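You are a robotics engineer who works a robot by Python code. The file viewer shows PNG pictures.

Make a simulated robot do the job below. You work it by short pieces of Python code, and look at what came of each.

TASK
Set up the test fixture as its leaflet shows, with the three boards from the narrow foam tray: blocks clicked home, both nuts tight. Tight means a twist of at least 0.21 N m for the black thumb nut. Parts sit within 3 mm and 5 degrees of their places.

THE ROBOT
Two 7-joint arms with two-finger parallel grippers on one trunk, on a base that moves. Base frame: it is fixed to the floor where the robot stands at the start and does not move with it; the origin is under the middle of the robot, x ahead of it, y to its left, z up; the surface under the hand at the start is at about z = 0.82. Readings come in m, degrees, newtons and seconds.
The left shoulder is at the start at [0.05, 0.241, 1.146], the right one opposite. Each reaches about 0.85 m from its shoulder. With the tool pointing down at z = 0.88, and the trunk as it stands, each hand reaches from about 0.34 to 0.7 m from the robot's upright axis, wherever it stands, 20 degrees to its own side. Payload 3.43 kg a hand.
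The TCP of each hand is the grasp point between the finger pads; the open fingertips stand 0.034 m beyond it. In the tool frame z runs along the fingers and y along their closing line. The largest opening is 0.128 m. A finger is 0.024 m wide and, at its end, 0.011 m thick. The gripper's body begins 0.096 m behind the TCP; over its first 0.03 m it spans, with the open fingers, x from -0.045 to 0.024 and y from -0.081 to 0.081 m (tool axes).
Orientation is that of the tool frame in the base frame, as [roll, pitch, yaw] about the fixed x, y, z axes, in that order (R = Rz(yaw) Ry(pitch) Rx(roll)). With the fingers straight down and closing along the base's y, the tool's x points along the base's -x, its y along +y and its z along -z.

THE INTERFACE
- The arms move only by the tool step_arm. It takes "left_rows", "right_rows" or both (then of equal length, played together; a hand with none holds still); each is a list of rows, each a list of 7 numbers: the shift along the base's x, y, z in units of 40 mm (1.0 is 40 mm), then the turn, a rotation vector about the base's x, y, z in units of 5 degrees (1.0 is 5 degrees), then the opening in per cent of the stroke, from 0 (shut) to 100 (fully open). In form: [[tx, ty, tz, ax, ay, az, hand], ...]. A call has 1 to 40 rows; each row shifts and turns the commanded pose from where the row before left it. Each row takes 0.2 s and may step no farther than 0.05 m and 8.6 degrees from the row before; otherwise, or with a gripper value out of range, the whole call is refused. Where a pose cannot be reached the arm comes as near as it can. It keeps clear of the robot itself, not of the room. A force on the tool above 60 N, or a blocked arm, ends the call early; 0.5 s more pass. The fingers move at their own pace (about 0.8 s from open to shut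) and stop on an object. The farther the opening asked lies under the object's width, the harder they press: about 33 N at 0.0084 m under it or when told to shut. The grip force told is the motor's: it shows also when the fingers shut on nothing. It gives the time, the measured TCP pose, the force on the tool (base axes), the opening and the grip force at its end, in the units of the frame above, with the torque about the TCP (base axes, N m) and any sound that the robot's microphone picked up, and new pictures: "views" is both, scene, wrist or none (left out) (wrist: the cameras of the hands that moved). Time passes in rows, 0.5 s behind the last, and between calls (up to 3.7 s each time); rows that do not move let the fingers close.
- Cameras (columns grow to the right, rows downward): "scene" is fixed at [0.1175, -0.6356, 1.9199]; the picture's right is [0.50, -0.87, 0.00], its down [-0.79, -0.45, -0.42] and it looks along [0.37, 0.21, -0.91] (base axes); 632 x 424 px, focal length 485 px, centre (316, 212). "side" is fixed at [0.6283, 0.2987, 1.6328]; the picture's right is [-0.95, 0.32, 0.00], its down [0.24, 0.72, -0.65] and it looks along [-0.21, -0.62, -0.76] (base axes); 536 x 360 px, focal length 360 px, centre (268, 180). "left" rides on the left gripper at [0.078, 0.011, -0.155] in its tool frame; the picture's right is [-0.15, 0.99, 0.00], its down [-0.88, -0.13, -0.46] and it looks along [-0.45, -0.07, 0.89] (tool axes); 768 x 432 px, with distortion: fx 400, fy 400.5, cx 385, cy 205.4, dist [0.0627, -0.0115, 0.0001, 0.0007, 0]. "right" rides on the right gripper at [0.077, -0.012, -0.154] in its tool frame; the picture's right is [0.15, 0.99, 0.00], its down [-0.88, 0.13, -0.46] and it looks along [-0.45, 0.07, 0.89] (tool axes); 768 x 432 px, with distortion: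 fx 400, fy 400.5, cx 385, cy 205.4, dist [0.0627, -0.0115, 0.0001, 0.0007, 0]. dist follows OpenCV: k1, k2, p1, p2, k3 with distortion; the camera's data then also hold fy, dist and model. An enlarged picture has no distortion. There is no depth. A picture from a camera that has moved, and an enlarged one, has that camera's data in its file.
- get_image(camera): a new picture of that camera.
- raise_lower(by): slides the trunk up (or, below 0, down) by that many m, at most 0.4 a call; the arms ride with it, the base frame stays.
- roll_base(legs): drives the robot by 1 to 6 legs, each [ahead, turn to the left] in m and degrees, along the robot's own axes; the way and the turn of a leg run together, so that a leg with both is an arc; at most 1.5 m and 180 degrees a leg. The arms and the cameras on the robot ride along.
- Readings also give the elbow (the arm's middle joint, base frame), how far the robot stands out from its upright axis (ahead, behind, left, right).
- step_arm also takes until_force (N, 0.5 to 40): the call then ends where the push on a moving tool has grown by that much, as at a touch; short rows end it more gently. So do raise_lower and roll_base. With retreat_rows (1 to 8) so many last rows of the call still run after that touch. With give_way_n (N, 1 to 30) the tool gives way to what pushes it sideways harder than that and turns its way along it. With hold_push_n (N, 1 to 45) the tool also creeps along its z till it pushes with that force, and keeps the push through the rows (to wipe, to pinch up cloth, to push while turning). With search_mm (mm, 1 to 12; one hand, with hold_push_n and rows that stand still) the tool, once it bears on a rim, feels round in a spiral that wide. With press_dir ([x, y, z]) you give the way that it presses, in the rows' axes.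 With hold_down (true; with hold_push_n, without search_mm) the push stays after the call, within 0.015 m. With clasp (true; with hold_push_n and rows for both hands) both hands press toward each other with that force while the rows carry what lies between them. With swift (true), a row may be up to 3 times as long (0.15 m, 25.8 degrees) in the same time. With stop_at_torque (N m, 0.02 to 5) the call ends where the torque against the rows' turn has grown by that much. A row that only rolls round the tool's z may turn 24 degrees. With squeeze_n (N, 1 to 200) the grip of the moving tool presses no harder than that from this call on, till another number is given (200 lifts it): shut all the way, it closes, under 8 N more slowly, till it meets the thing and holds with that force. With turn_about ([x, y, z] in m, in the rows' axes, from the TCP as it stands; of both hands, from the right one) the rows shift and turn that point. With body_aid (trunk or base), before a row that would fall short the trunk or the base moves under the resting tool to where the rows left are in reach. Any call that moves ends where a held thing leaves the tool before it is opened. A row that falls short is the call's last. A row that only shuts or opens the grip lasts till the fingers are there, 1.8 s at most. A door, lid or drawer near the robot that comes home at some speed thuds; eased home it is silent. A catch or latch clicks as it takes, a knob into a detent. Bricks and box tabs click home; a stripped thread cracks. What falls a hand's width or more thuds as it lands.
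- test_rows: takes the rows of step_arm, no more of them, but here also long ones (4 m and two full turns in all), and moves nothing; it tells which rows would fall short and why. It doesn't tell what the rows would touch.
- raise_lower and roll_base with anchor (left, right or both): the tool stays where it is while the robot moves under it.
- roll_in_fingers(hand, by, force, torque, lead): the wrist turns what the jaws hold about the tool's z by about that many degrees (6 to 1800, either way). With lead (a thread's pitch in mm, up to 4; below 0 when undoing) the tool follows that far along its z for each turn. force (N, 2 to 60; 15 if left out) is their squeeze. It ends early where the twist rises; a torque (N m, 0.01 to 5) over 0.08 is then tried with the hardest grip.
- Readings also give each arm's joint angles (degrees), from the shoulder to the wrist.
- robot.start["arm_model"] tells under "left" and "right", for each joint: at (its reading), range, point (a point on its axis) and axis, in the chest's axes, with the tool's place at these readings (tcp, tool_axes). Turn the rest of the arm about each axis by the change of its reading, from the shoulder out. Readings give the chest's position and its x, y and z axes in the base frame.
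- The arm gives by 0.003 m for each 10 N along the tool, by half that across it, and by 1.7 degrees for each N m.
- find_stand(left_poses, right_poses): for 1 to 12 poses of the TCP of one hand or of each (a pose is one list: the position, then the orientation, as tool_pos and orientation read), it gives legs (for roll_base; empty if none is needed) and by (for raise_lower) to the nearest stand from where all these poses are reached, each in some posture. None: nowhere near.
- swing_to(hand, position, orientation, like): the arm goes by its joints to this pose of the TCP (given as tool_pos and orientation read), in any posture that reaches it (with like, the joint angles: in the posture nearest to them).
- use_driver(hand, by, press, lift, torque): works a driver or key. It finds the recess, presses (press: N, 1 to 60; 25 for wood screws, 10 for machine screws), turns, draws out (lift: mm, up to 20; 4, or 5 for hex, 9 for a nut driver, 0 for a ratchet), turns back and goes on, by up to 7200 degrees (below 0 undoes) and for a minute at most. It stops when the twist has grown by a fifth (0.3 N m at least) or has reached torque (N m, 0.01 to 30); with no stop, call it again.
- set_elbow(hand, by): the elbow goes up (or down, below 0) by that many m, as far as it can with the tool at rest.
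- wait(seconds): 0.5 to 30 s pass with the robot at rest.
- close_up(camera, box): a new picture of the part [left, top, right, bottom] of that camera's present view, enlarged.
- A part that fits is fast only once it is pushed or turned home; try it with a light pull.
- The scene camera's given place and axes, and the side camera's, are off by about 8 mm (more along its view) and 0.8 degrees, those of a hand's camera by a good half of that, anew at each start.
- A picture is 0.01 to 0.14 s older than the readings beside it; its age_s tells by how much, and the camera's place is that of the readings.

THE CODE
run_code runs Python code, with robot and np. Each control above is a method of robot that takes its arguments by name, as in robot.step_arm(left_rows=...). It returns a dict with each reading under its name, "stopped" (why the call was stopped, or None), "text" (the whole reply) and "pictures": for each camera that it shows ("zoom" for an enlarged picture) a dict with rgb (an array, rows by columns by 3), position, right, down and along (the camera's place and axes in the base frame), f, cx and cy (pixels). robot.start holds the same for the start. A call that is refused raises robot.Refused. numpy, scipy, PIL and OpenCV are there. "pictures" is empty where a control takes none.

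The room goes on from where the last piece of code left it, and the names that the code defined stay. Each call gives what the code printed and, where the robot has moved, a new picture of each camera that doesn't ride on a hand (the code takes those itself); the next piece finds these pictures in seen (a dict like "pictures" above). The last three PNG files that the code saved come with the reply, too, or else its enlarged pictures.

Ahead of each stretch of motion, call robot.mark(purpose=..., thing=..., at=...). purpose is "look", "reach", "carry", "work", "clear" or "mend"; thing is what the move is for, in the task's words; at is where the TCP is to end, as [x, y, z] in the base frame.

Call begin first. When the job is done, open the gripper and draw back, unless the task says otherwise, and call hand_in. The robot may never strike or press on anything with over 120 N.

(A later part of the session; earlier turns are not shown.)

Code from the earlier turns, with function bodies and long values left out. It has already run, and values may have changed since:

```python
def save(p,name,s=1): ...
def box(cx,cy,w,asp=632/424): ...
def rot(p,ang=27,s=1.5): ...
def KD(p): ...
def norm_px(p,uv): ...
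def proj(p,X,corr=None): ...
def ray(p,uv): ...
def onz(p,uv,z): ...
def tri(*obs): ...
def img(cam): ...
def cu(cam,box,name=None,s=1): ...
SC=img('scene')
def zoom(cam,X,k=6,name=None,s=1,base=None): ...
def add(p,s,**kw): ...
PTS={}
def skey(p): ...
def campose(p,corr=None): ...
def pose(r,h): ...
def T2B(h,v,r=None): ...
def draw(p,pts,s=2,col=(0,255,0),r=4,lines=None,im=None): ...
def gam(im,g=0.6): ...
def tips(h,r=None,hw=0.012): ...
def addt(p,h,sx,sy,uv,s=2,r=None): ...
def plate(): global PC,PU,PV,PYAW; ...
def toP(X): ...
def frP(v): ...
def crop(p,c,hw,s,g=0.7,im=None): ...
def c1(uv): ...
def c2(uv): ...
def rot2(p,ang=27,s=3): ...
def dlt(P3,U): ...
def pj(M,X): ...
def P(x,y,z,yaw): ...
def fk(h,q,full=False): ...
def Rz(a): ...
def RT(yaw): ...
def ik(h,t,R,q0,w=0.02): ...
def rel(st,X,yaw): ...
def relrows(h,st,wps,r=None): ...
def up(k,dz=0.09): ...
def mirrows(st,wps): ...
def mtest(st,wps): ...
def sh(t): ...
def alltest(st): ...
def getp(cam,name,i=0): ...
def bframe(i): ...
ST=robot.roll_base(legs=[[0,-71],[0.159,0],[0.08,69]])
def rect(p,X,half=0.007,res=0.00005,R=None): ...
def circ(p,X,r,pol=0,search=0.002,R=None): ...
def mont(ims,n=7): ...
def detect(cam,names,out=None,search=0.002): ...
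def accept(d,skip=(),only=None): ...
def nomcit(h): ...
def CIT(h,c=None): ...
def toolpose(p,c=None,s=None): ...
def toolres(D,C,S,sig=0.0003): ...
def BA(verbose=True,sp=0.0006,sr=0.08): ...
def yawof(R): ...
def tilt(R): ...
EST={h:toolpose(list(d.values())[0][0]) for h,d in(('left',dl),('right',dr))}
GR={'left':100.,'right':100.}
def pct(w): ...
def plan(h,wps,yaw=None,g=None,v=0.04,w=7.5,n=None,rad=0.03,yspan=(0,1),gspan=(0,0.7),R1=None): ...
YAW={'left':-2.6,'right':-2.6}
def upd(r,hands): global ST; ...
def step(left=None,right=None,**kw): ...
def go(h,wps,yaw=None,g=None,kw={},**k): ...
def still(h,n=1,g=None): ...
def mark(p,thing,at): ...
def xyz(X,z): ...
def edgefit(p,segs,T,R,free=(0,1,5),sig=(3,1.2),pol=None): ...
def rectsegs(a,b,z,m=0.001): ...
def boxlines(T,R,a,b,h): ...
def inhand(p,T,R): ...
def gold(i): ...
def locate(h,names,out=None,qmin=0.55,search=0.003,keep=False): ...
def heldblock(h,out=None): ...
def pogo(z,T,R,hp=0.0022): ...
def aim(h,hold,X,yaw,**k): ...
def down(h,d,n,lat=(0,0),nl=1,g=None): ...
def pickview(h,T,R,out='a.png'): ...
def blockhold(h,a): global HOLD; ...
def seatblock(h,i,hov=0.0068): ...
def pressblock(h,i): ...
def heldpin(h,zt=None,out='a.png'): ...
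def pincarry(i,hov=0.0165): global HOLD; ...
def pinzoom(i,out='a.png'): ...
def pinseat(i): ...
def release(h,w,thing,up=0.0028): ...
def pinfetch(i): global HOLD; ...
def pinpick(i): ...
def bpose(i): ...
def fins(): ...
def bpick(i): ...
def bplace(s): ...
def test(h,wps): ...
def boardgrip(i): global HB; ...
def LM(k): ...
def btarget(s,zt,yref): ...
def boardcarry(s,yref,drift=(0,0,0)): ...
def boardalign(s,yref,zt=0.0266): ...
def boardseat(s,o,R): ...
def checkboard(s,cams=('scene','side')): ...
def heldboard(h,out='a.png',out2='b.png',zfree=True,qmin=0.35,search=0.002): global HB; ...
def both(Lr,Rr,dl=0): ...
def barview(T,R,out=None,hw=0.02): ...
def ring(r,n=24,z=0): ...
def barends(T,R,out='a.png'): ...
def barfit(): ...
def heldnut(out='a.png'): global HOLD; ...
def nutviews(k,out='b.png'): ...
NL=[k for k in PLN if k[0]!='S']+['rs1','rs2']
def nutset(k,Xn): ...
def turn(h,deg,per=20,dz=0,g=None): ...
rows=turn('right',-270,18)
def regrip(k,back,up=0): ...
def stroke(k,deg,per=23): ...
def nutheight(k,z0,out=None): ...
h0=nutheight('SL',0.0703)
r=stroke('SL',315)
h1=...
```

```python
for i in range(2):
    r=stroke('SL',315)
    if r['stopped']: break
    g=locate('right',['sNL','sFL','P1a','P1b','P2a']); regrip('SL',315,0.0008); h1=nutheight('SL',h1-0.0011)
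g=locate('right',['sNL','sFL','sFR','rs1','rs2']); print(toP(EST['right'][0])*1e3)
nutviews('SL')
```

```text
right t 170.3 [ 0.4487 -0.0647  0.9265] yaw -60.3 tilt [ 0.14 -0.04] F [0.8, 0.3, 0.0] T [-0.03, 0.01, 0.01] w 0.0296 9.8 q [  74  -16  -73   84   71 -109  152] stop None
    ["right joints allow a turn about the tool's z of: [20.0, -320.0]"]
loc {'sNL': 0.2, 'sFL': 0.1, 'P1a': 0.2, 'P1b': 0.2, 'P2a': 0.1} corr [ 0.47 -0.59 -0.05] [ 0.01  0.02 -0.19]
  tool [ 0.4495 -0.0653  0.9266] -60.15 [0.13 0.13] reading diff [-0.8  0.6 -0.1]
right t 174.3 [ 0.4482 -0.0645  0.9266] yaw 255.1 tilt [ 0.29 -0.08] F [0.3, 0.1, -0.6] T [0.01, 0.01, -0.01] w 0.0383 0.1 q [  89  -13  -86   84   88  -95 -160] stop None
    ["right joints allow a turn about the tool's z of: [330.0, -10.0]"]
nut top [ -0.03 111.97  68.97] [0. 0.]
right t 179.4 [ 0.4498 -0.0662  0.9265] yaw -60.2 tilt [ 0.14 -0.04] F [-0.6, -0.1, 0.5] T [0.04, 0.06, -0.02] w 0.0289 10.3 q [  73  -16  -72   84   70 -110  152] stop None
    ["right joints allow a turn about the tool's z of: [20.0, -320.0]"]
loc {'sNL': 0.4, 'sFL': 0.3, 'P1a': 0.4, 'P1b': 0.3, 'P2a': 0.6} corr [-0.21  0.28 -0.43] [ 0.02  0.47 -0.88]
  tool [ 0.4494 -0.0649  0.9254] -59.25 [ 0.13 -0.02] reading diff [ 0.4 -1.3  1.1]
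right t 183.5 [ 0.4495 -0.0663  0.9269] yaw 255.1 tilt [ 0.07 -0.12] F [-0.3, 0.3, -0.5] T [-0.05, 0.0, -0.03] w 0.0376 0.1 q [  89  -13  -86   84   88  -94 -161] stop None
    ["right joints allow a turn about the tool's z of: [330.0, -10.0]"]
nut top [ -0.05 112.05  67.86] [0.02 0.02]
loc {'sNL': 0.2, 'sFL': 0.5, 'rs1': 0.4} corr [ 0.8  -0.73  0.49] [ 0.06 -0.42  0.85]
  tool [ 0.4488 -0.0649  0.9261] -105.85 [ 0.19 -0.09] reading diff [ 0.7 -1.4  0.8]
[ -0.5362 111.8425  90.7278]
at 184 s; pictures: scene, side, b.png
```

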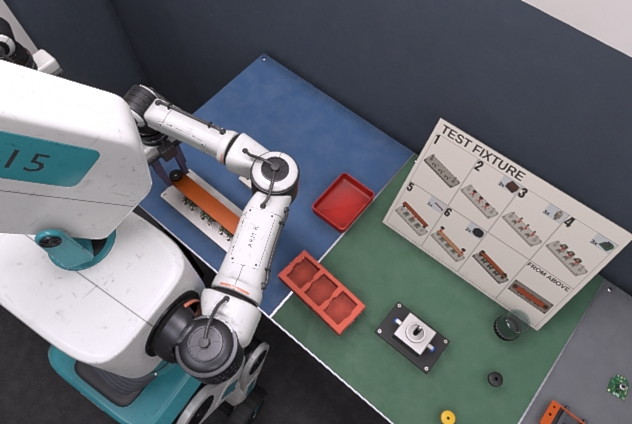

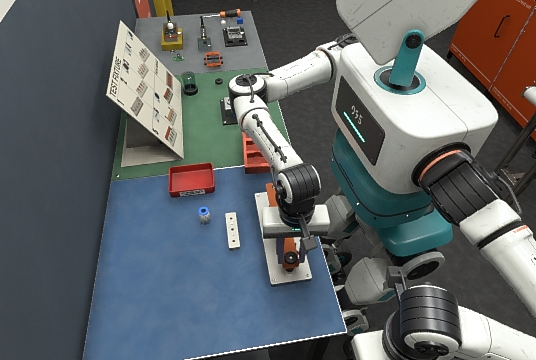

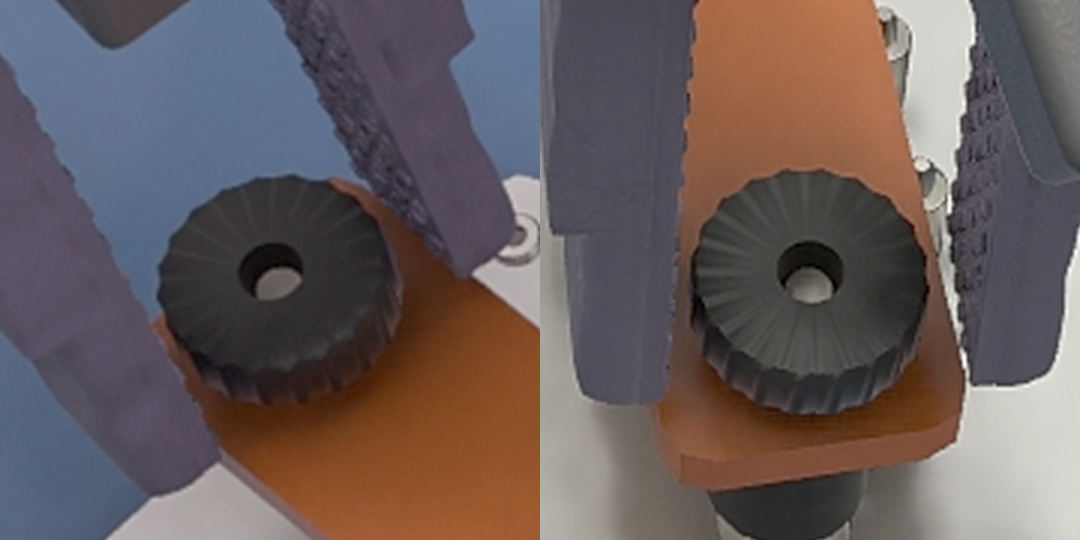

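```python
r=robot.roll_in_fingers(hand='right',by=540,force=12,torque=0.30,lead=1.25); upd(r,['right']); GR['right']=pct(r['right_width'])
print([ (k,v) for k,v in r.items() if k not in robot.start])
nutviews('SL'); h1=nutheight('SL',0.067,'c.png')
```

```text
right t 201.4 [ 0.4486 -0.0646  0.9245] yaw 418.2 tilt [-0.14 -0.03] F [0.5, 0.6, 0.0] T [0.03, 0.01, -0.02] w 0.0453 0.0 q [  80  -14  -78   84   78 -103   35] stop the twist at the wrist rose to the torque asked for
    ['fingers rolled: 253.0', 'strokes: 4', 'stopped: the twist at the wrist rose to the torque asked for']
[('left_mean force', [-0.17, -0.03, -0.17]), ('right_mean force', [-0.44, -0.22, -0.12]), ('fingers rolled', 253.0), ('strokes', 4)]
nut top [ -0.05 112.04  66.97] [0.02 0.02]
at 201 s; pictures: scene, side, b.png, c.png
```

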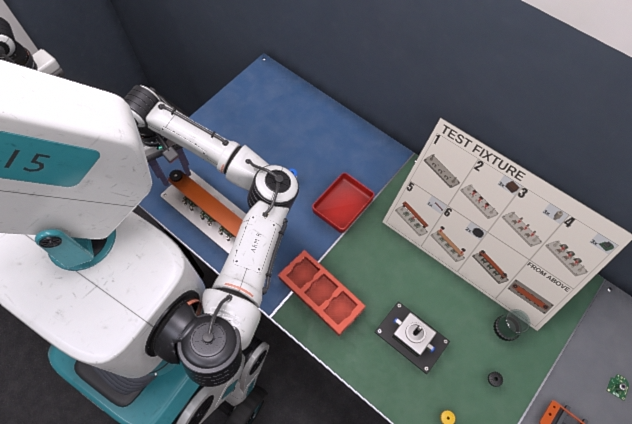

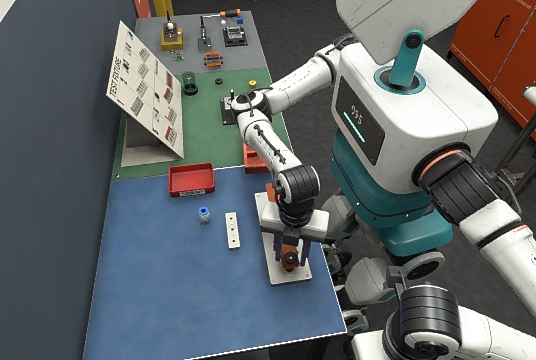

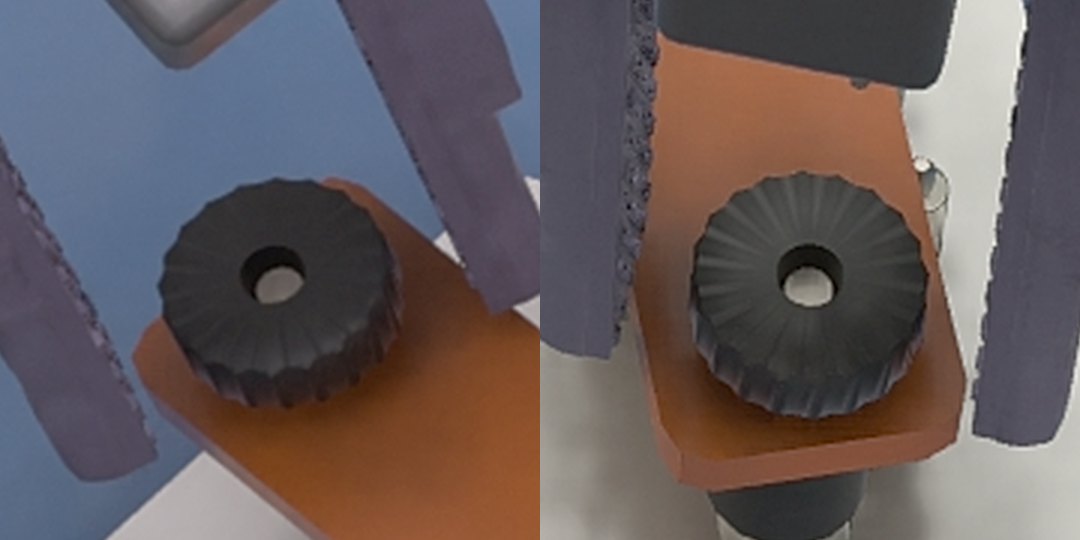

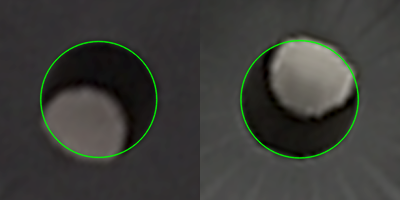

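```python
YAW['right']-=360
print('bowl',onz(SC,(506,328),0.83),'yellow',onz(SC,(448,417),0.835),PTS['N2'])
t=EST['right'][0]; N2=PTS['N2']; mark('reach','thumb nut',xyz(N2,0.8572))
r=go('right',[xyz(t,0.985),[0.42,-0.78,0.985],xyz(N2,0.965),xyz(N2,0.89)],70,pct(0.049),rad=0.035,yspan=(0.1,0.9),gspan=(0.1,0.12),v=0.045)
z=zoom('right',N2,3); Xn,rr,q,im=circ(z,N2,0.0043,-1,0.003); EST['right']=toolpose(z); print(Xn,rr,q,EST['right'][0]); save(gam(draw(z,[Xn],1.3)),'a.png')
```

```text
bowl [ 0.5309 -0.8895  0.83  ] yellow [ 0.2986 -0.8513  0.835 ] [ 0.4179 -0.909   0.8342]
right t 206.6 [ 0.4162 -0.9105  0.89  ] yaw 70.0 tilt [-0.03  0.22] F [0.2, 0.2, 0.3] T [-0.01, 0.01, 0.01] w 0.0492 0.0 q [ 70  89 -73  63  91 -87 -98] stop None
    ["right joints allow a turn about the tool's z of: [270.0, -70.0]"]
[ 0.4191 -0.9081  0.8342] 0.004275 0.9395093180240568 [ 0.4172 -0.9096  0.8899]
at 207 s; pictures: scene, side, a.png
```

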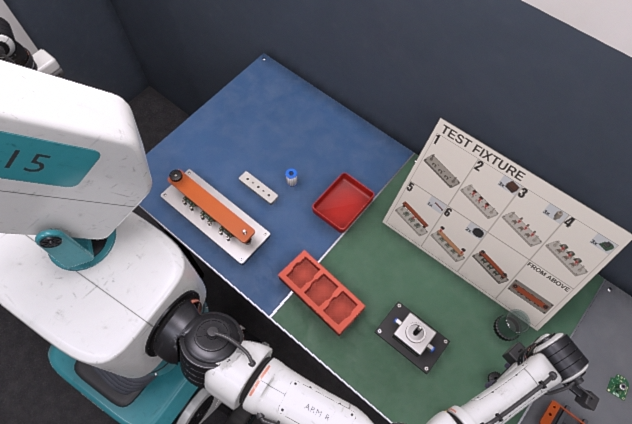

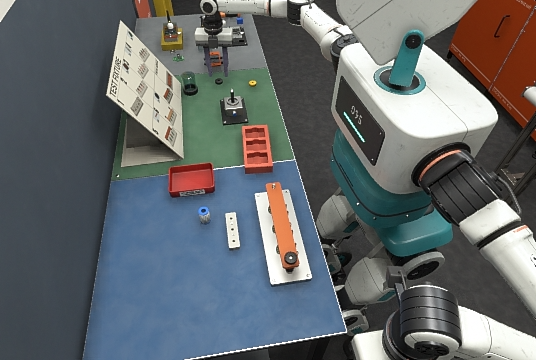

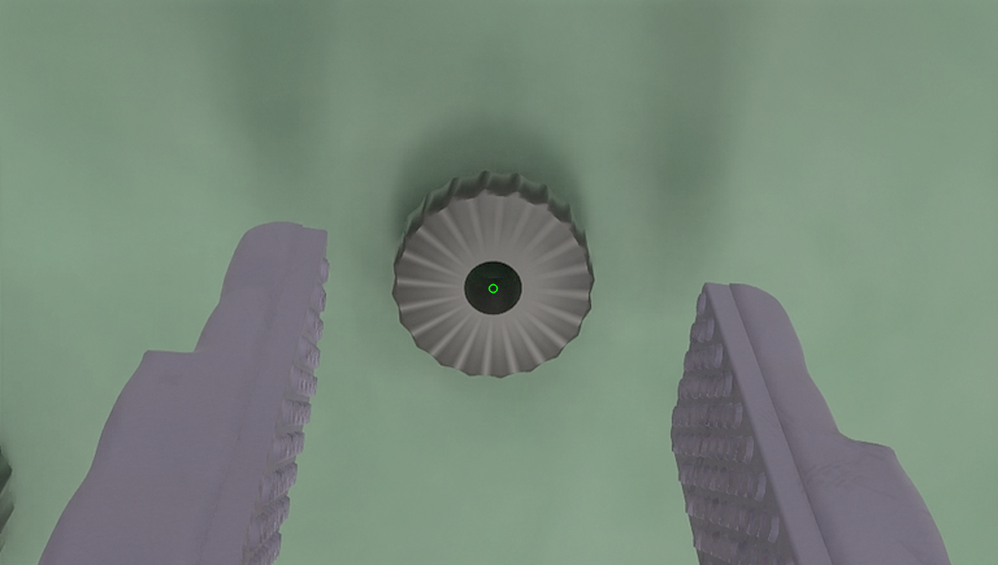

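```python
r=go('right',[xyz(Xn,0.8572)],70,n=4)
z=zoom('right',N2,3); Xn,rr,q,im=circ(z,N2,0.0043,-1,0.003); a=inhand(z,Xn,np.eye(3))[0]; print(a*1e3,rr,q)
assert q>0.6 and np.hypot(*a[:2])<0.0015
r=step(right=still('right',1,0),squeeze_n=25); HOLD=a.copy(); HOLD[1]=0; NH=0.015
X=PTS['SR']+[0,0,0.005+NH+HOLD[2]]; t=EST['right'][0]; mark('carry','thumb nut',X-[0,0,0.011])
r=go('right',[xyz(t,0.985),xyz(X,0.985),X],245,rad=0.035,yspan=(0.07,0.96),w=8.3)
g=locate('right',NL); Xn=heldnut(); nutviews('SR')
```

```text
right t 207.7 [ 0.4189 -0.9081  0.8564] yaw 69.9 tilt [-0.03  0.22] F [0.8, -0.4, 0.0] T [0.02, -0.01, 0.01] w 0.0492 0.1 q [ 66  88 -75  63  94 -82 -98] stop None
    ["right joints allow a turn about the tool's z of: [270.0, -70.0]"]
[ 1.0022  0.259  23.1942] 0.0043 0.9649995294973439
right t 208.9 [ 0.419  -0.9077  0.8564] yaw 69.9 tilt [ 0.27 -0.42] F [0.6, -0.6, 0.3] T [-0.01, 0.01, -0.01] w 0.029 22.3 q [ 66  88 -75  64  94 -81 -98] stop None
    ["right joints allow a turn about the tool's z of: [270.0, -70.0]"]
right t 214.5 [ 0.4119 -0.2845  0.9436] yaw 245.4 tilt [ 0.23 -0.22] F [-1.3, 0.3, 0.7] T [0.01, -0.01, 0.0] w 0.029 22.6 q [  87   28  -80  128   94  -99 -148] stop None
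    ["right joints allow a turn about the tool's z of: [320.0, -20.0]"]
loc {'sNR': 0.2, 'sFR': 0.1, 'P3a': 0.2, 'P3b': 0.0} corr [ 0.58 -1.04 -0.65] [ 0. -0.  0.]
  tool [ 0.4118 -0.2849  0.9425] -114.59 [ 0.14 -0.23] reading diff [0.1 0.4 1.1]
nut in hand [ 1.1  -0.05 23.19] 4.38 0.59 plate [  -0.27 -110.18   83.89]
at 215 s; pictures: scene, side, a.png, b.png
```

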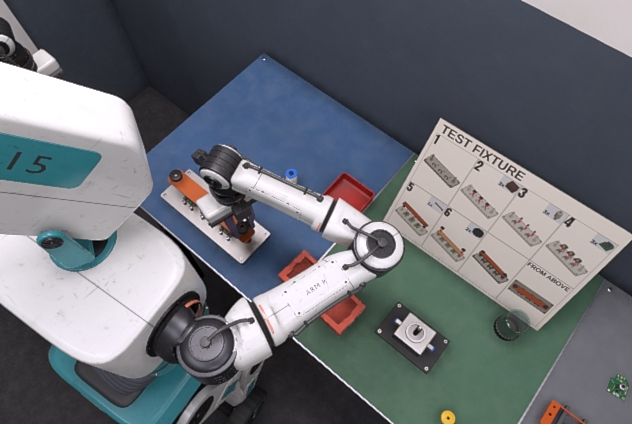

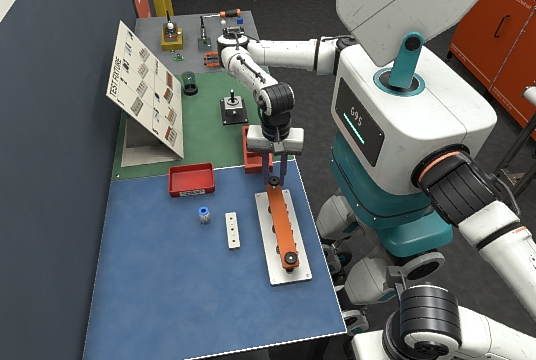

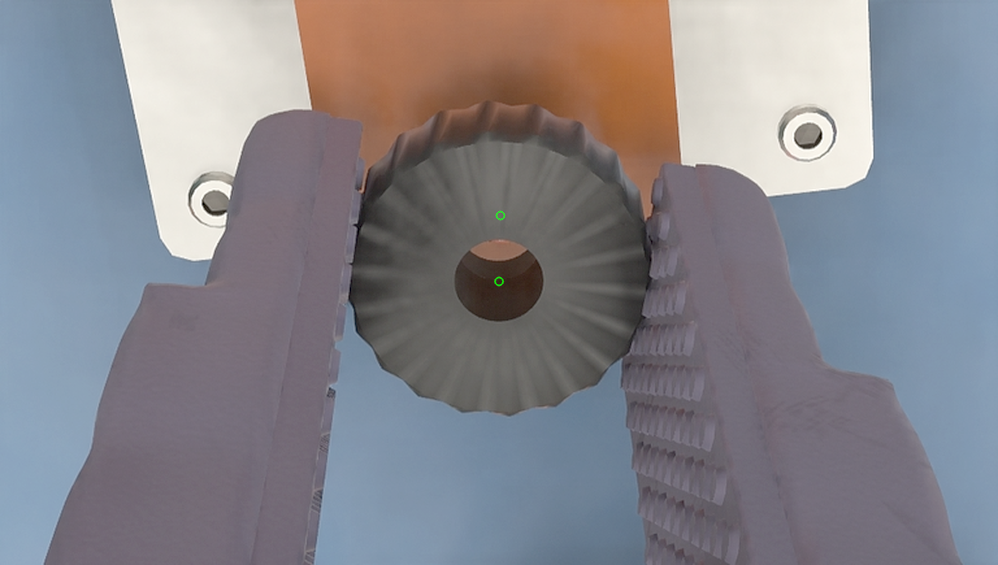

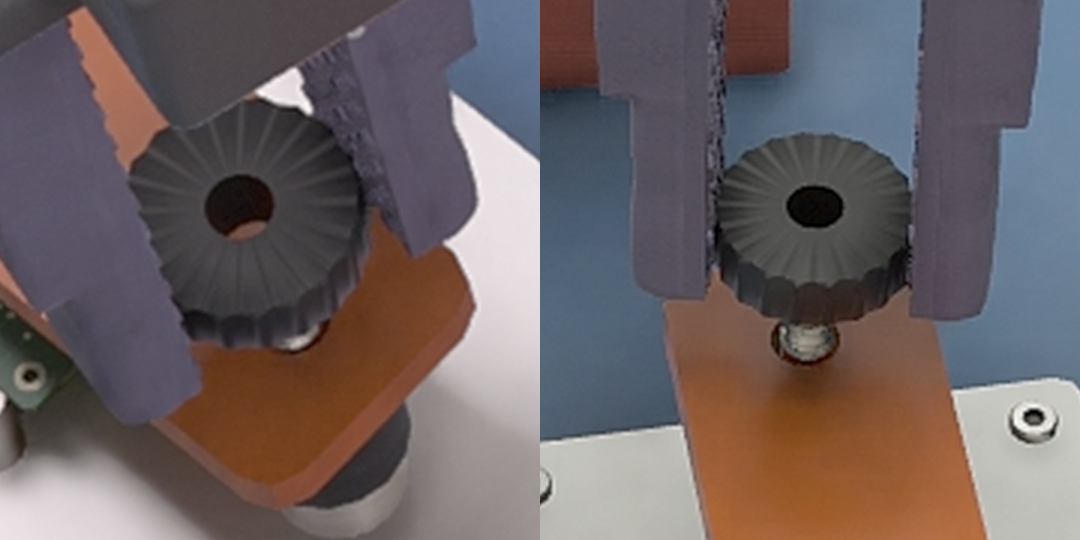

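```python
h=nutheight('SR',0.0845)
Xn=nutset('SR',Xn); h=nutheight('SR',0.072)
```

```text
nut top [  -0.2  -109.94   84.82] [0.06 0.06]
right t 215.2 [ 0.4114 -0.2867  0.9383] yaw 245.4 tilt [ 0.23 -0.22] F [0.6, 0.1, -0.3] T [-0.01, 0.02, 0.0] w 0.029 22.7 q [  87   28  -80  128   93  -99 -149] stop None
    ["right joints allow a turn about the tool's z of: [320.0, -20.0]"]
loc {'sNR': 0.2, 'sFR': 0.1, 'P3a': 0.2, 'P3b': 0.1} corr [ 0.58 -0.35 -2.45] [-0.01 -0.02  0.05]
  tool [ 0.4125 -0.2864  0.9382] -114.68 [ 0.09 -0.17] reading diff [-1.1 -0.3  0.1]
nut in hand [ 1.1  -0.05 23.19] 4.38 0.61 plate [   0.59 -111.51   79.63]
err [-0.6896 -0.3719 -1.586 ]
right t 216.9 [ 0.4106 -0.2875  0.9309] yaw 245.4 tilt [ 0.23 -0.22] F [-0.1, -0.6, 3.5] T [0.01, 0.07, -0.01] w 0.029 21.9 q [  86   28  -81  128   92  -98 -149] stop None
    ["right joints allow a turn about the tool's z of: [320.0, -20.0]"]
loc {'sNR': 0.4, 'sFR': 0.1, 'P3a': 0.3, 'P3b': 0.1} corr [ 0.49 -0.47 -0.77] [-0.01 -0.04  0.03]
  tool [ 0.4116 -0.287   0.9298] -114.68 [ 0.14 -0.15] reading diff [-1.  -0.5  1.1]
nut in hand [ 1.12 -0.01 23.19] 4.35 0.63 plate [  -0.09 -112.31   71.23]
nut top [   0.01 -112.06   72.02] [0.02 0.02]
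at 217 s; pictures: scene, side, a.png, b.png
```

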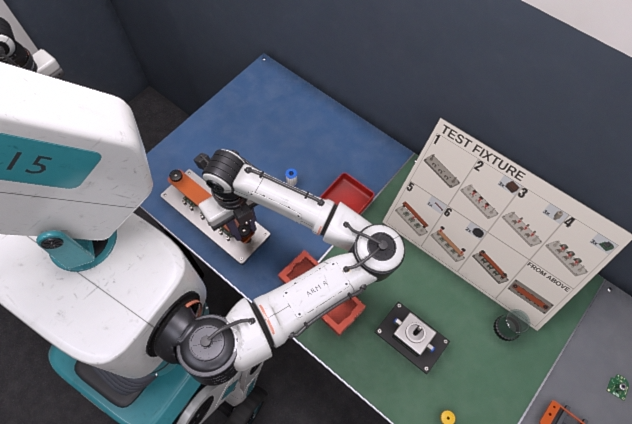

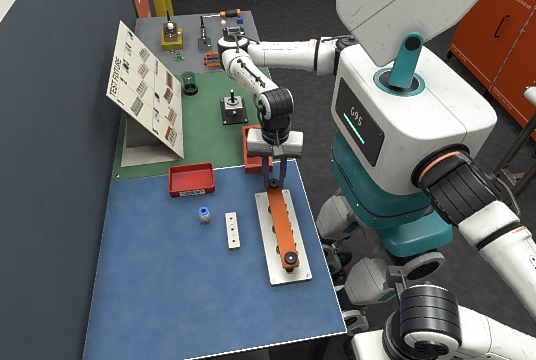

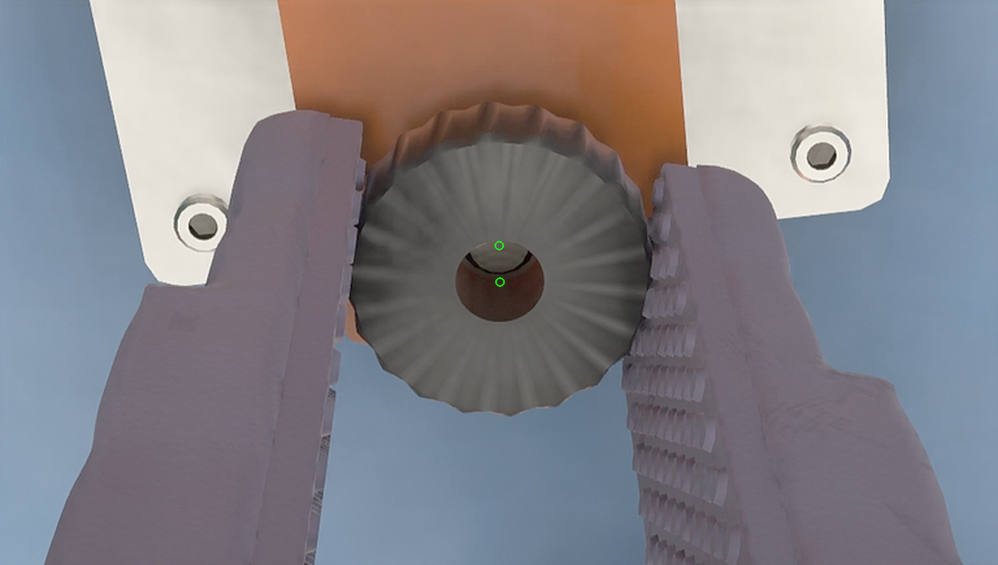

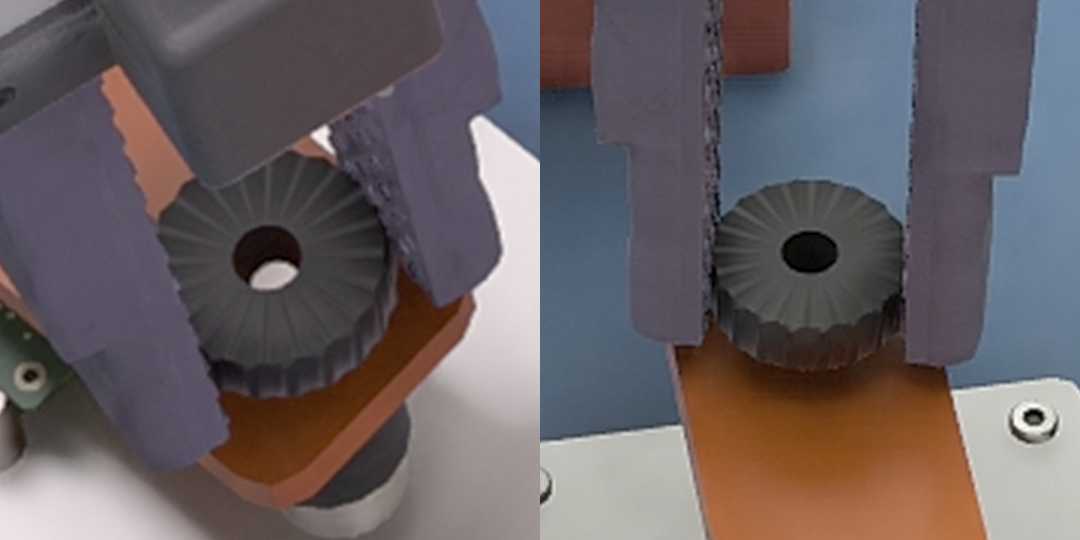

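```python
off=xyz(PTS['SR'],PC[2]+0.066)-EST['right'][0]; print(off*1e3)
mark('work','thumb nut',xyz(PTS['SR'],0.9253))
rows=turn('right',-305,18); print(robot.test_rows(right_rows=rows)['text'])
try: r=step(right=rows,hold_push_n=4,stop_at_torque=0.2,turn_about=[float(x) for x in off])
except robot.Refused as e: print('refused',e)
g=locate('right',NL); Xn=heldnut(); nutviews('SR')
```

```text
[  0.6335   1.2639 -28.4286]
every row is in reach
right t 220.8 [ 0.4123 -0.2876  0.93  ] yaw -60.1 tilt [0.17 0.1 ] F [0.2, -0.6, 2.3] T [-0.1, 0.12, 0.04] w 0.0289 22.7 q [ 85  28 -80 128  91 -99 157] stop None
    ["right joints allow a turn about the tool's z of: [10.0, -320.0]"]
loc {'sNR': 0.1, 'P3a': 0.2, 'P3b': 0.0, 'rs1': 0.2, 'rs2': 0.1} corr [ 0.79 -0.99 -0.6 ] [ 0.03  0.1  -0.15]
  tool [ 0.4129 -0.287   0.9288] -59.93 [ 0.24 -0.  ] reading diff [-0.6 -0.6  1.2]
nut in hand [ 1.07  0.   23.19] 4.35 0.55 plate [   0.26 -112.2    70.27]
at 221 s; pictures: scene, side, a.png, b.png
```

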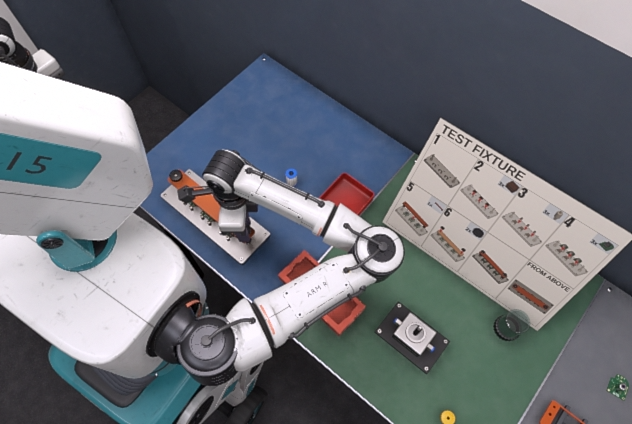

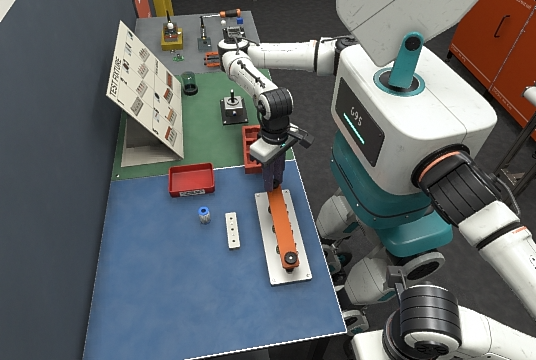

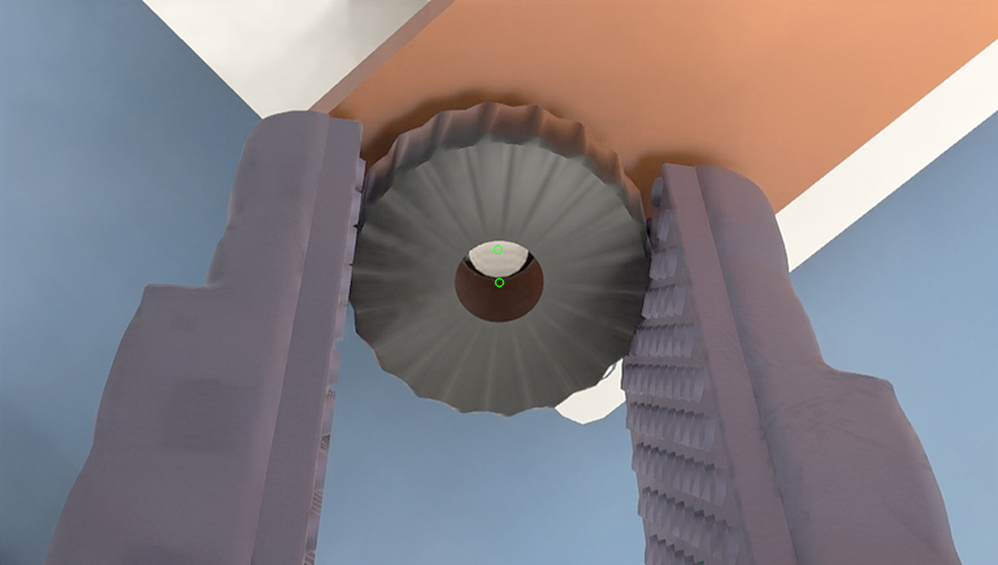

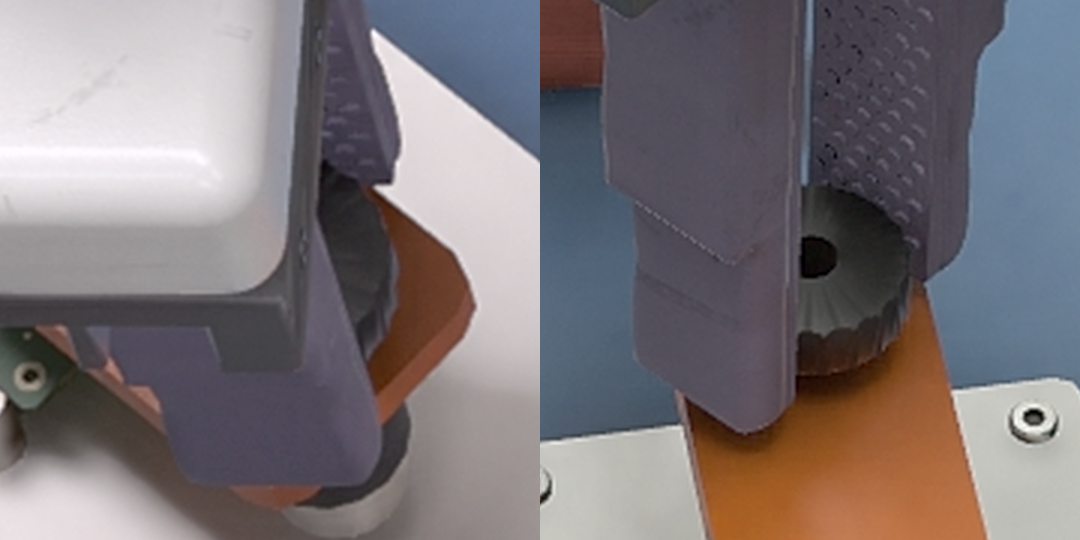

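```python
def regrip(k,back,up=0,gain=0.6):
    t,R=EST['right']; e=(PTS[k]-(t+R@[0,0,0.03]))[:2]*gain
    rows=down('right',-up,1,e,1,pct(0.038))+still('right',1,pct(0.038))*2+turn('right',back,23.9,g=pct(0.038))
    r=step(right=rows)
LR=['sNR','sFR','P3a','P3b','rs1','rs2']
regrip('SR',315,0.001,0.9); h1=nutheight('SR',0.071); g=locate('right',LR); p_=toP(EST['right'][0]); print(p_*1e3)
assert np.hypot(p_[0],p_[1]+0.112)<0.001
for i in range(3):
    r=stroke('SR',315)
    if r['stopped']: break
    g=locate('right',LR); regrip('SR',315,0.0007); h1=nutheight('SR',h1-0.0011)
    if h1<0.0682: break
g=locate('right',LR); print(toP(EST['right'][0])*1e3); nutviews('SR')
```

```text
right t 224.7 [ 0.4116 -0.2859  0.9275] yaw 255.2 tilt [ 0.39 -0.1 ] F [0.5, 0.2, 1.0] T [0.0, -0.02, 0.01] w 0.0377 0.1 q [  84   28  -79  128   90 -100 -158] stop None
    ["right joints allow a turn about the tool's z of: [330.0, -10.0]"]
nut top [   0.02 -112.06   71.02] [0.02 0.02]
loc {'sNR': 0.3, 'P3a': 0.3, 'P3b': 0.0, 'rs2': 0.1} corr [ 0.68 -0.01 -0.82] [-0.02 -0.05  0.17]
  tool [ 0.4128 -0.2856  0.9284] -104.99 [ 0.36 -0.1 ] reading diff [-1.2 -0.3 -0.9]
[   0.472  -111.7348   93.0205]
right t 229.9 [ 0.4113 -0.287   0.9275] yaw -60.1 tilt [ 0.42 -0.33] F [0.8, -1.4, 0.4] T [-0.01, -0.01, 0.05] w 0.029 9.5 q [  80   27  -76  128   88 -103  157] stop None
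    ["right joints allow a turn about the tool's z of: [10.0, -320.0]"]
loc {'sNR': 0.3, 'P3a': 0.2, 'P3b': 0.1, 'rs1': 0.3, 'rs2': 0.1} corr [ 0.59 -0.2  -0.97] [ 0.05  0.02 -0.17]
  tool [ 0.412  -0.2853  0.9271] -59.95 [ 0.36 -0.25] reading diff [-0.7 -1.7  0.4]
right t 234.2 [ 0.4117 -0.2869  0.9278] yaw 255.5 tilt [ 0.24 -0.27] F [0.2, 0.5, -0.2] T [0.0, 0.01, 0.01] w 0.038 0.0 q [  82   28  -79  128   89 -101 -159] stop None
    ["right joints allow a turn about the tool's z of: [330.0, -10.0]"]
nut top [  -0.   -112.05   69.94] [0.01 0.01]
right t 239.3 [ 0.4119 -0.2845  0.9271] yaw -60.0 tilt [ 0.51 -0.28] F [-0.1, -0.5, 3.3] T [-0.05, 0.08, 0.05] w 0.0294 9.7 q [  77   26  -74  128   86 -106  157] stop None
    ["right joints allow a turn about the tool's z of: [10.0, -320.0]"]
loc {'sNR': 0.1, 'P3a': 0.3, 'P3b': 0.1, 'rs1': 0.3, 'rs2': 0.1} corr [-0.18 -1.07 -0.98] [ 0.03  0.15 -0.27]
  tool [ 0.4119 -0.2852  0.9262] -59.67 [ 0.45 -0.19] reading diff [-0.   0.7  0.9]
right t 243.6 [ 0.4103 -0.2854  0.9258] yaw 255.5 tilt [ 0.36 -0.2 ] F [0.2, -0.3, 1.3] T [0.01, 0.0, 0.0] w 0.0382 0.1 q [  83   28  -80  128   89  -99 -159] stop None
    ["right joints allow a turn about the tool's z of: [330.0, -10.0]"]
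nut top [   0.03 -112.04   68.83] [0.01 0.01]
right t 248.5 [ 0.4111 -0.2858  0.9262] yaw -60.1 tilt [ 0.5  -0.06] F [0.5, -0.5, 3.3] T [-0.04, 0.06, 0.03] w 0.0288 9.7 q [  78   27  -75  128   87 -104  157] stop None
    ["right joints allow a turn about the tool's z of: [10.0, -320.0]"]
loc {'sNR': 0.2, 'P3a': 0.3, 'P3b': 0.1, 'rs1': 0.3, 'rs2': 0.1} corr [ 0.2  -1.53 -0.84] [ 0.04  0.21 -0.61]
  tool [ 0.4124 -0.286   0.9255] -59.27 [ 0.47 -0.15] reading diff [-1.3  0.2  0.7]
right t 252.8 [ 0.4124 -0.2859  0.9261] yaw 255.3 tilt [ 0.41 -0.42] F [-0.4, -0.8, -0.6] T [0.0, -0.05, 0.03] w 0.0379 0.0 q [  83   28  -80  128   89 -100 -158] stop None
    ["right joints allow a turn about the tool's z of: [330.0, -10.0]"]
nut top [   0.06 -111.99   67.7 ] [0. 0.]
loc {'sNR': 0.3, 'P3a': 0.4, 'P3b': 0.1, 'rs2': 0.1} corr [0.07 0.82 0.29] [-0.04 -0.38  0.8 ]
  tool [ 0.4121 -0.2853  0.9249] -105.35 [ 0.4  -0.48] reading diff [ 0.3 -0.6  1.2]
[  -0.3048 -111.5755   89.5162]
at 253 s; pictures: scene, side, b.png
```

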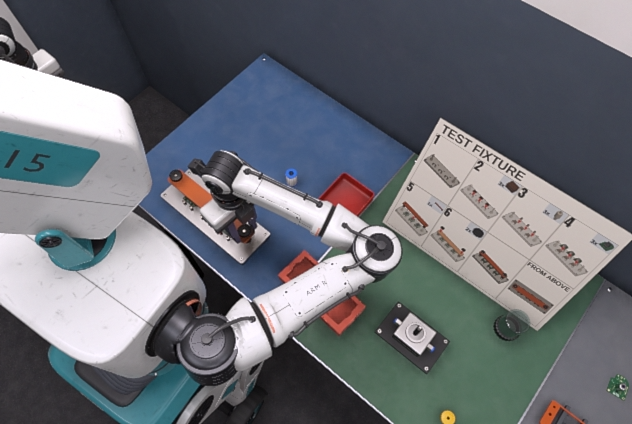

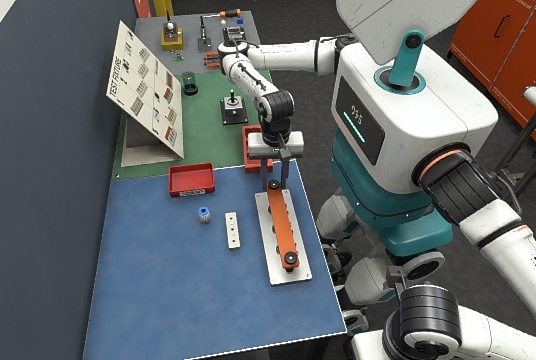

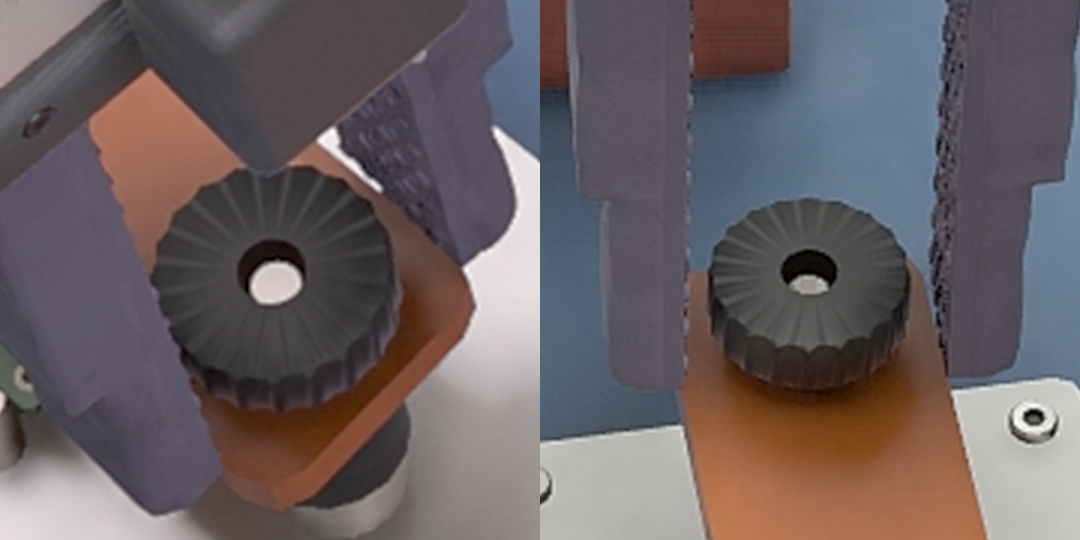

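```python
r=stroke('SR',135)
r=robot.roll_in_fingers(hand='right',by=360,force=12,torque=0.30,lead=1.25); upd(r,['right']); GR['right']=pct(r['right_width'])
nutviews('SR'); h1=nutheight('SR',0.067,'c.png'); h2=nutheight('SL',0.067)
```

```text
right t 256.0 [ 0.4133 -0.2858  0.924 ] yaw 119.8 tilt [-0.27  0.07] F [-0.1, -1.1, 2.8] T [0.0, 0.05, 0.03] w 0.0292 9.4 q [  80   28  -77  128   88 -102  -24] stop None
    ["right joints allow a turn about the tool's z of: [190.0, -140.0]"]
right t 276.4 [ 0.4131 -0.2855  0.9237] yaw 110.5 tilt [-0.22  0.02] F [0.3, 0.4, 0.0] T [-0.02, 0.0, -0.06] w 0.0453 0.1 q [  78   27  -75  128   87 -104  -14] stop the twist at the wrist rose to the torque asked for
    ['fingers rolled: 185.0', 'strokes: 5', 'stopped: the twist at the wrist rose to the torque asked for']
nut top [   0.1  -111.99   66.94] [0. 0.]
nut top [ -0.02 111.98  67.01] [0.02 0.02]
at 276 s; pictures: scene, side, b.png, c.png
```

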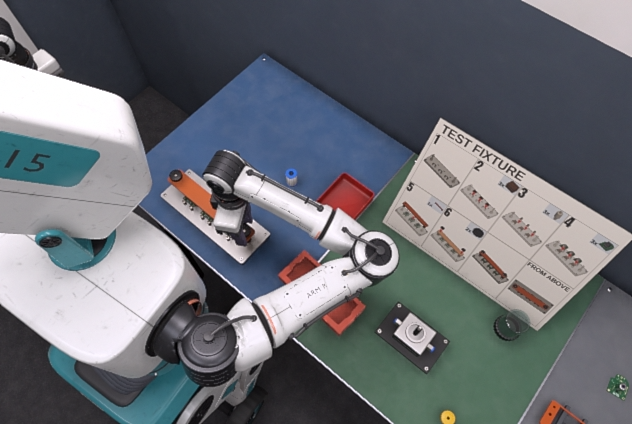

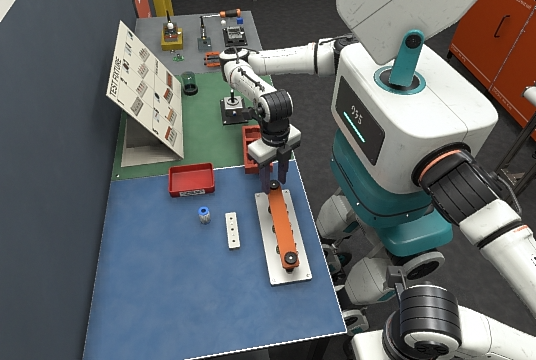

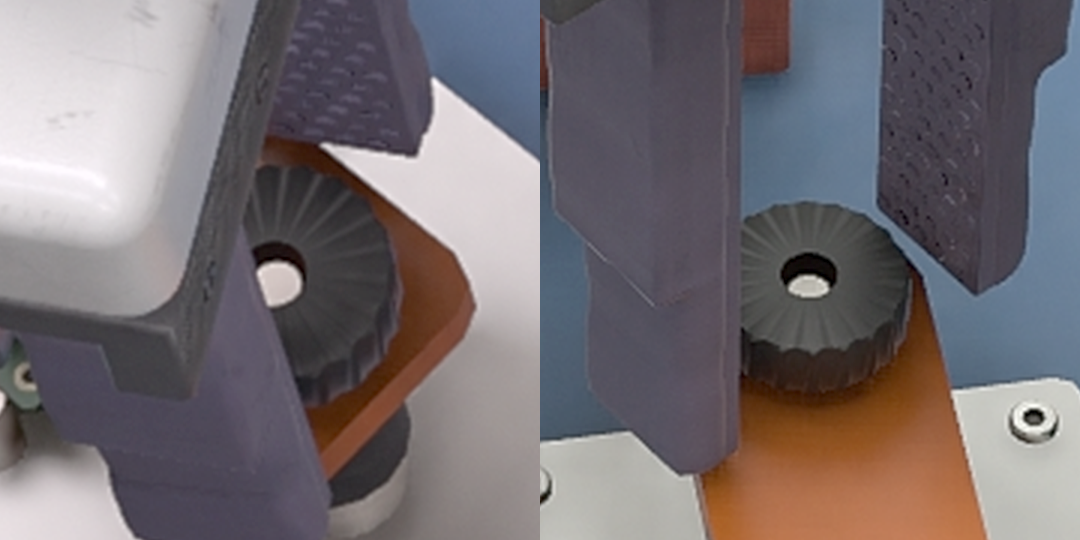

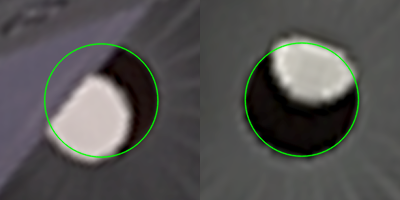

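```python
print(ST['text'][-400:])
r=step(right=still('right',1,0)+still('right',2,0),squeeze_n=200); y0=YAW['right']; tz=r['right_ft_torque'][2]; tot=0
for i in range(6):
    d=float(np.clip((0.28-tz)*2.2,0.15,0.6)); tot+=d
    r=step(right=turn('right',-d)+still('right',3)); tz=r['right_ft_torque'][2]
    if tz>=0.25: break
print('commanded',tot,'yaw change',YAW['right']-y0,'tz',tz)
```

```text
87.3, -103.7, -14.3]
right_elbow: [0.4257, -0.579, 1.0949]
trunk travel left (down, up): [-0.316, 0.086]
robot x, y, heading: [0.1128, -0.1993, -2.8]
stands out: [0.388, 0.28, 0.611, 0.427]
chest position: [0.1118, -0.1973, 1.1448]
chest axes: [[0.999, -0.0455, 0.0], [0.0455, 0.999, 0.0], [0.0, 0.0, 1.0]]
fingers rolled: 185.0
strokes: 5
stopped: the twist at the wrist rose to the torque asked for
right t 277.6 [ 0.4131 -0.2856  0.9237] yaw 110.5 tilt [-0.22  0.02] F [0.5, -0.4, -0.7] T [-0.13, 0.16, -0.03] w 0.0282 32.9 q [  78   27  -75  128   87 -104  -14] stop None
    ["right joints allow a turn about the tool's z of: [180.0, -150.0]"]
right t 278.5 [ 0.4131 -0.2855  0.9237] yaw 110.4 tilt [-0.22  0.02] F [-0.5, 0.2, 0.4] T [-0.08, -0.22, 0.27] w 0.0282 33.1 q [  80   28  -77  128   88 -102  -14] stop None
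    ["right joints allow a turn about the tool's z of: [180.0, -150.0]"]
commanded 0.6 yaw change -0.09999999999999432 tz 0.27
at 279 s; pictures: scene, side
```

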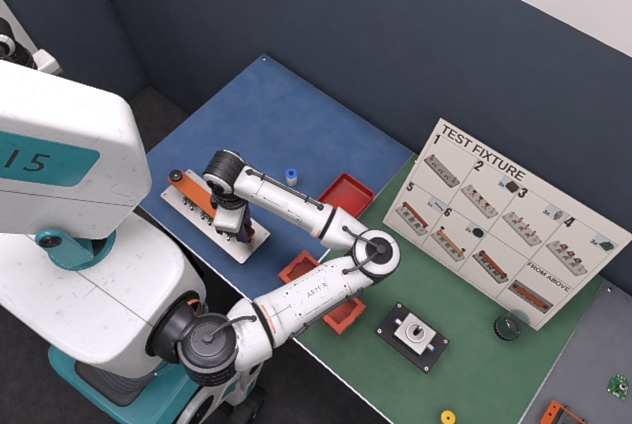

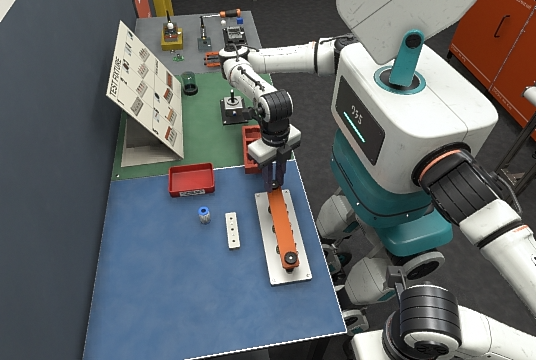

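```python
release('right',0.05,'thumb nut',0.0)
t=EST['right'][0]; mark('clear','thumb nut',[0.42,-0.46,1.02])
r=go('right',[xyz(t,1.0),[0.42,-0.46,1.02]],90,pct(0.09),gspan=(0.3,0.9),yspan=(0.3,1))
print(r['text'])
zoom('scene',PC+[0,0,0.04],4.5,'a.png',2)
zoom('side',PC+[0,0,0.04],4.5,'b.png',2)
```

```text
right t 280.1 [ 0.4131 -0.2855  0.9237] yaw 109.9 tilt [-0.19 -0.07] F [0.1, -0.3, -0.2] T [-0.01, -0.01, 0.0] w 0.05 0.2 q [  80   28  -77  128   88 -102  -14] stop None
    ["right joints allow a turn about the tool's z of: [180.0, -150.0]"]
right t 282.8 [ 0.4173 -0.4611  1.0201] yaw 89.7 tilt [-0.2 -0.2] F [0.5, -0.1, -1.3] T [0.01, 0.02, 0.04] w 0.0905 0.0 q [  96   64  -72  131  108 -106  -22] stop None
    ["right joints allow a turn about the tool's z of: [190.0, -150.0]"]
t: 282.8
left_tool_pos: [0.4089, 0.2211, 0.9895]
left_orientation: [-179.9, 0.1, -99.6]
left_force: [0.6, 0.2, -0.7]
left_ft_torque: [0.01, 0.0, -0.03]
left_width: 0.0556
left_grasp_force: 0.0
left_joint angles: [133.6, 101.0, -111.0, 127.1, -82.5, 112.0, -67.9]
left_elbow: [0.1631, 0.3485, 1.1084]
right_tool_pos: [0.4173, -0.4611, 1.0201]
right_orientation: [179.8, -0.2, -90.3]
right_force: [0.5, -0.1, -1.3]
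right_ft_torque: [0.01, 0.02, 0.04]
right_width: 0.0905
right_grasp_force: 0.0
right_joint angles: [96.4, 63.7, -71.7, 130.6, 108.4, -106.3, -22.4]
right_elbow: [0.2899, -0.7166, 1.1673]
right joints allow a turn about the tool's z of: [190.0, -150.0]
trunk travel left (down, up): [-0.316, 0.086]
robot x, y, heading: [0.1128, -0.1993, -2.8]
stands out: [0.385, 0.28, 0.611, 0.574]
chest position: [0.1121, -0.1978, 1.1438]
chest axes: [[0.999, -0.0455, 0.0], [0.0455, 0.999, 0.0], [0.0, 0.0, 1.0]]
at 283 s; pictures: scene, side, a.png, b.png
```

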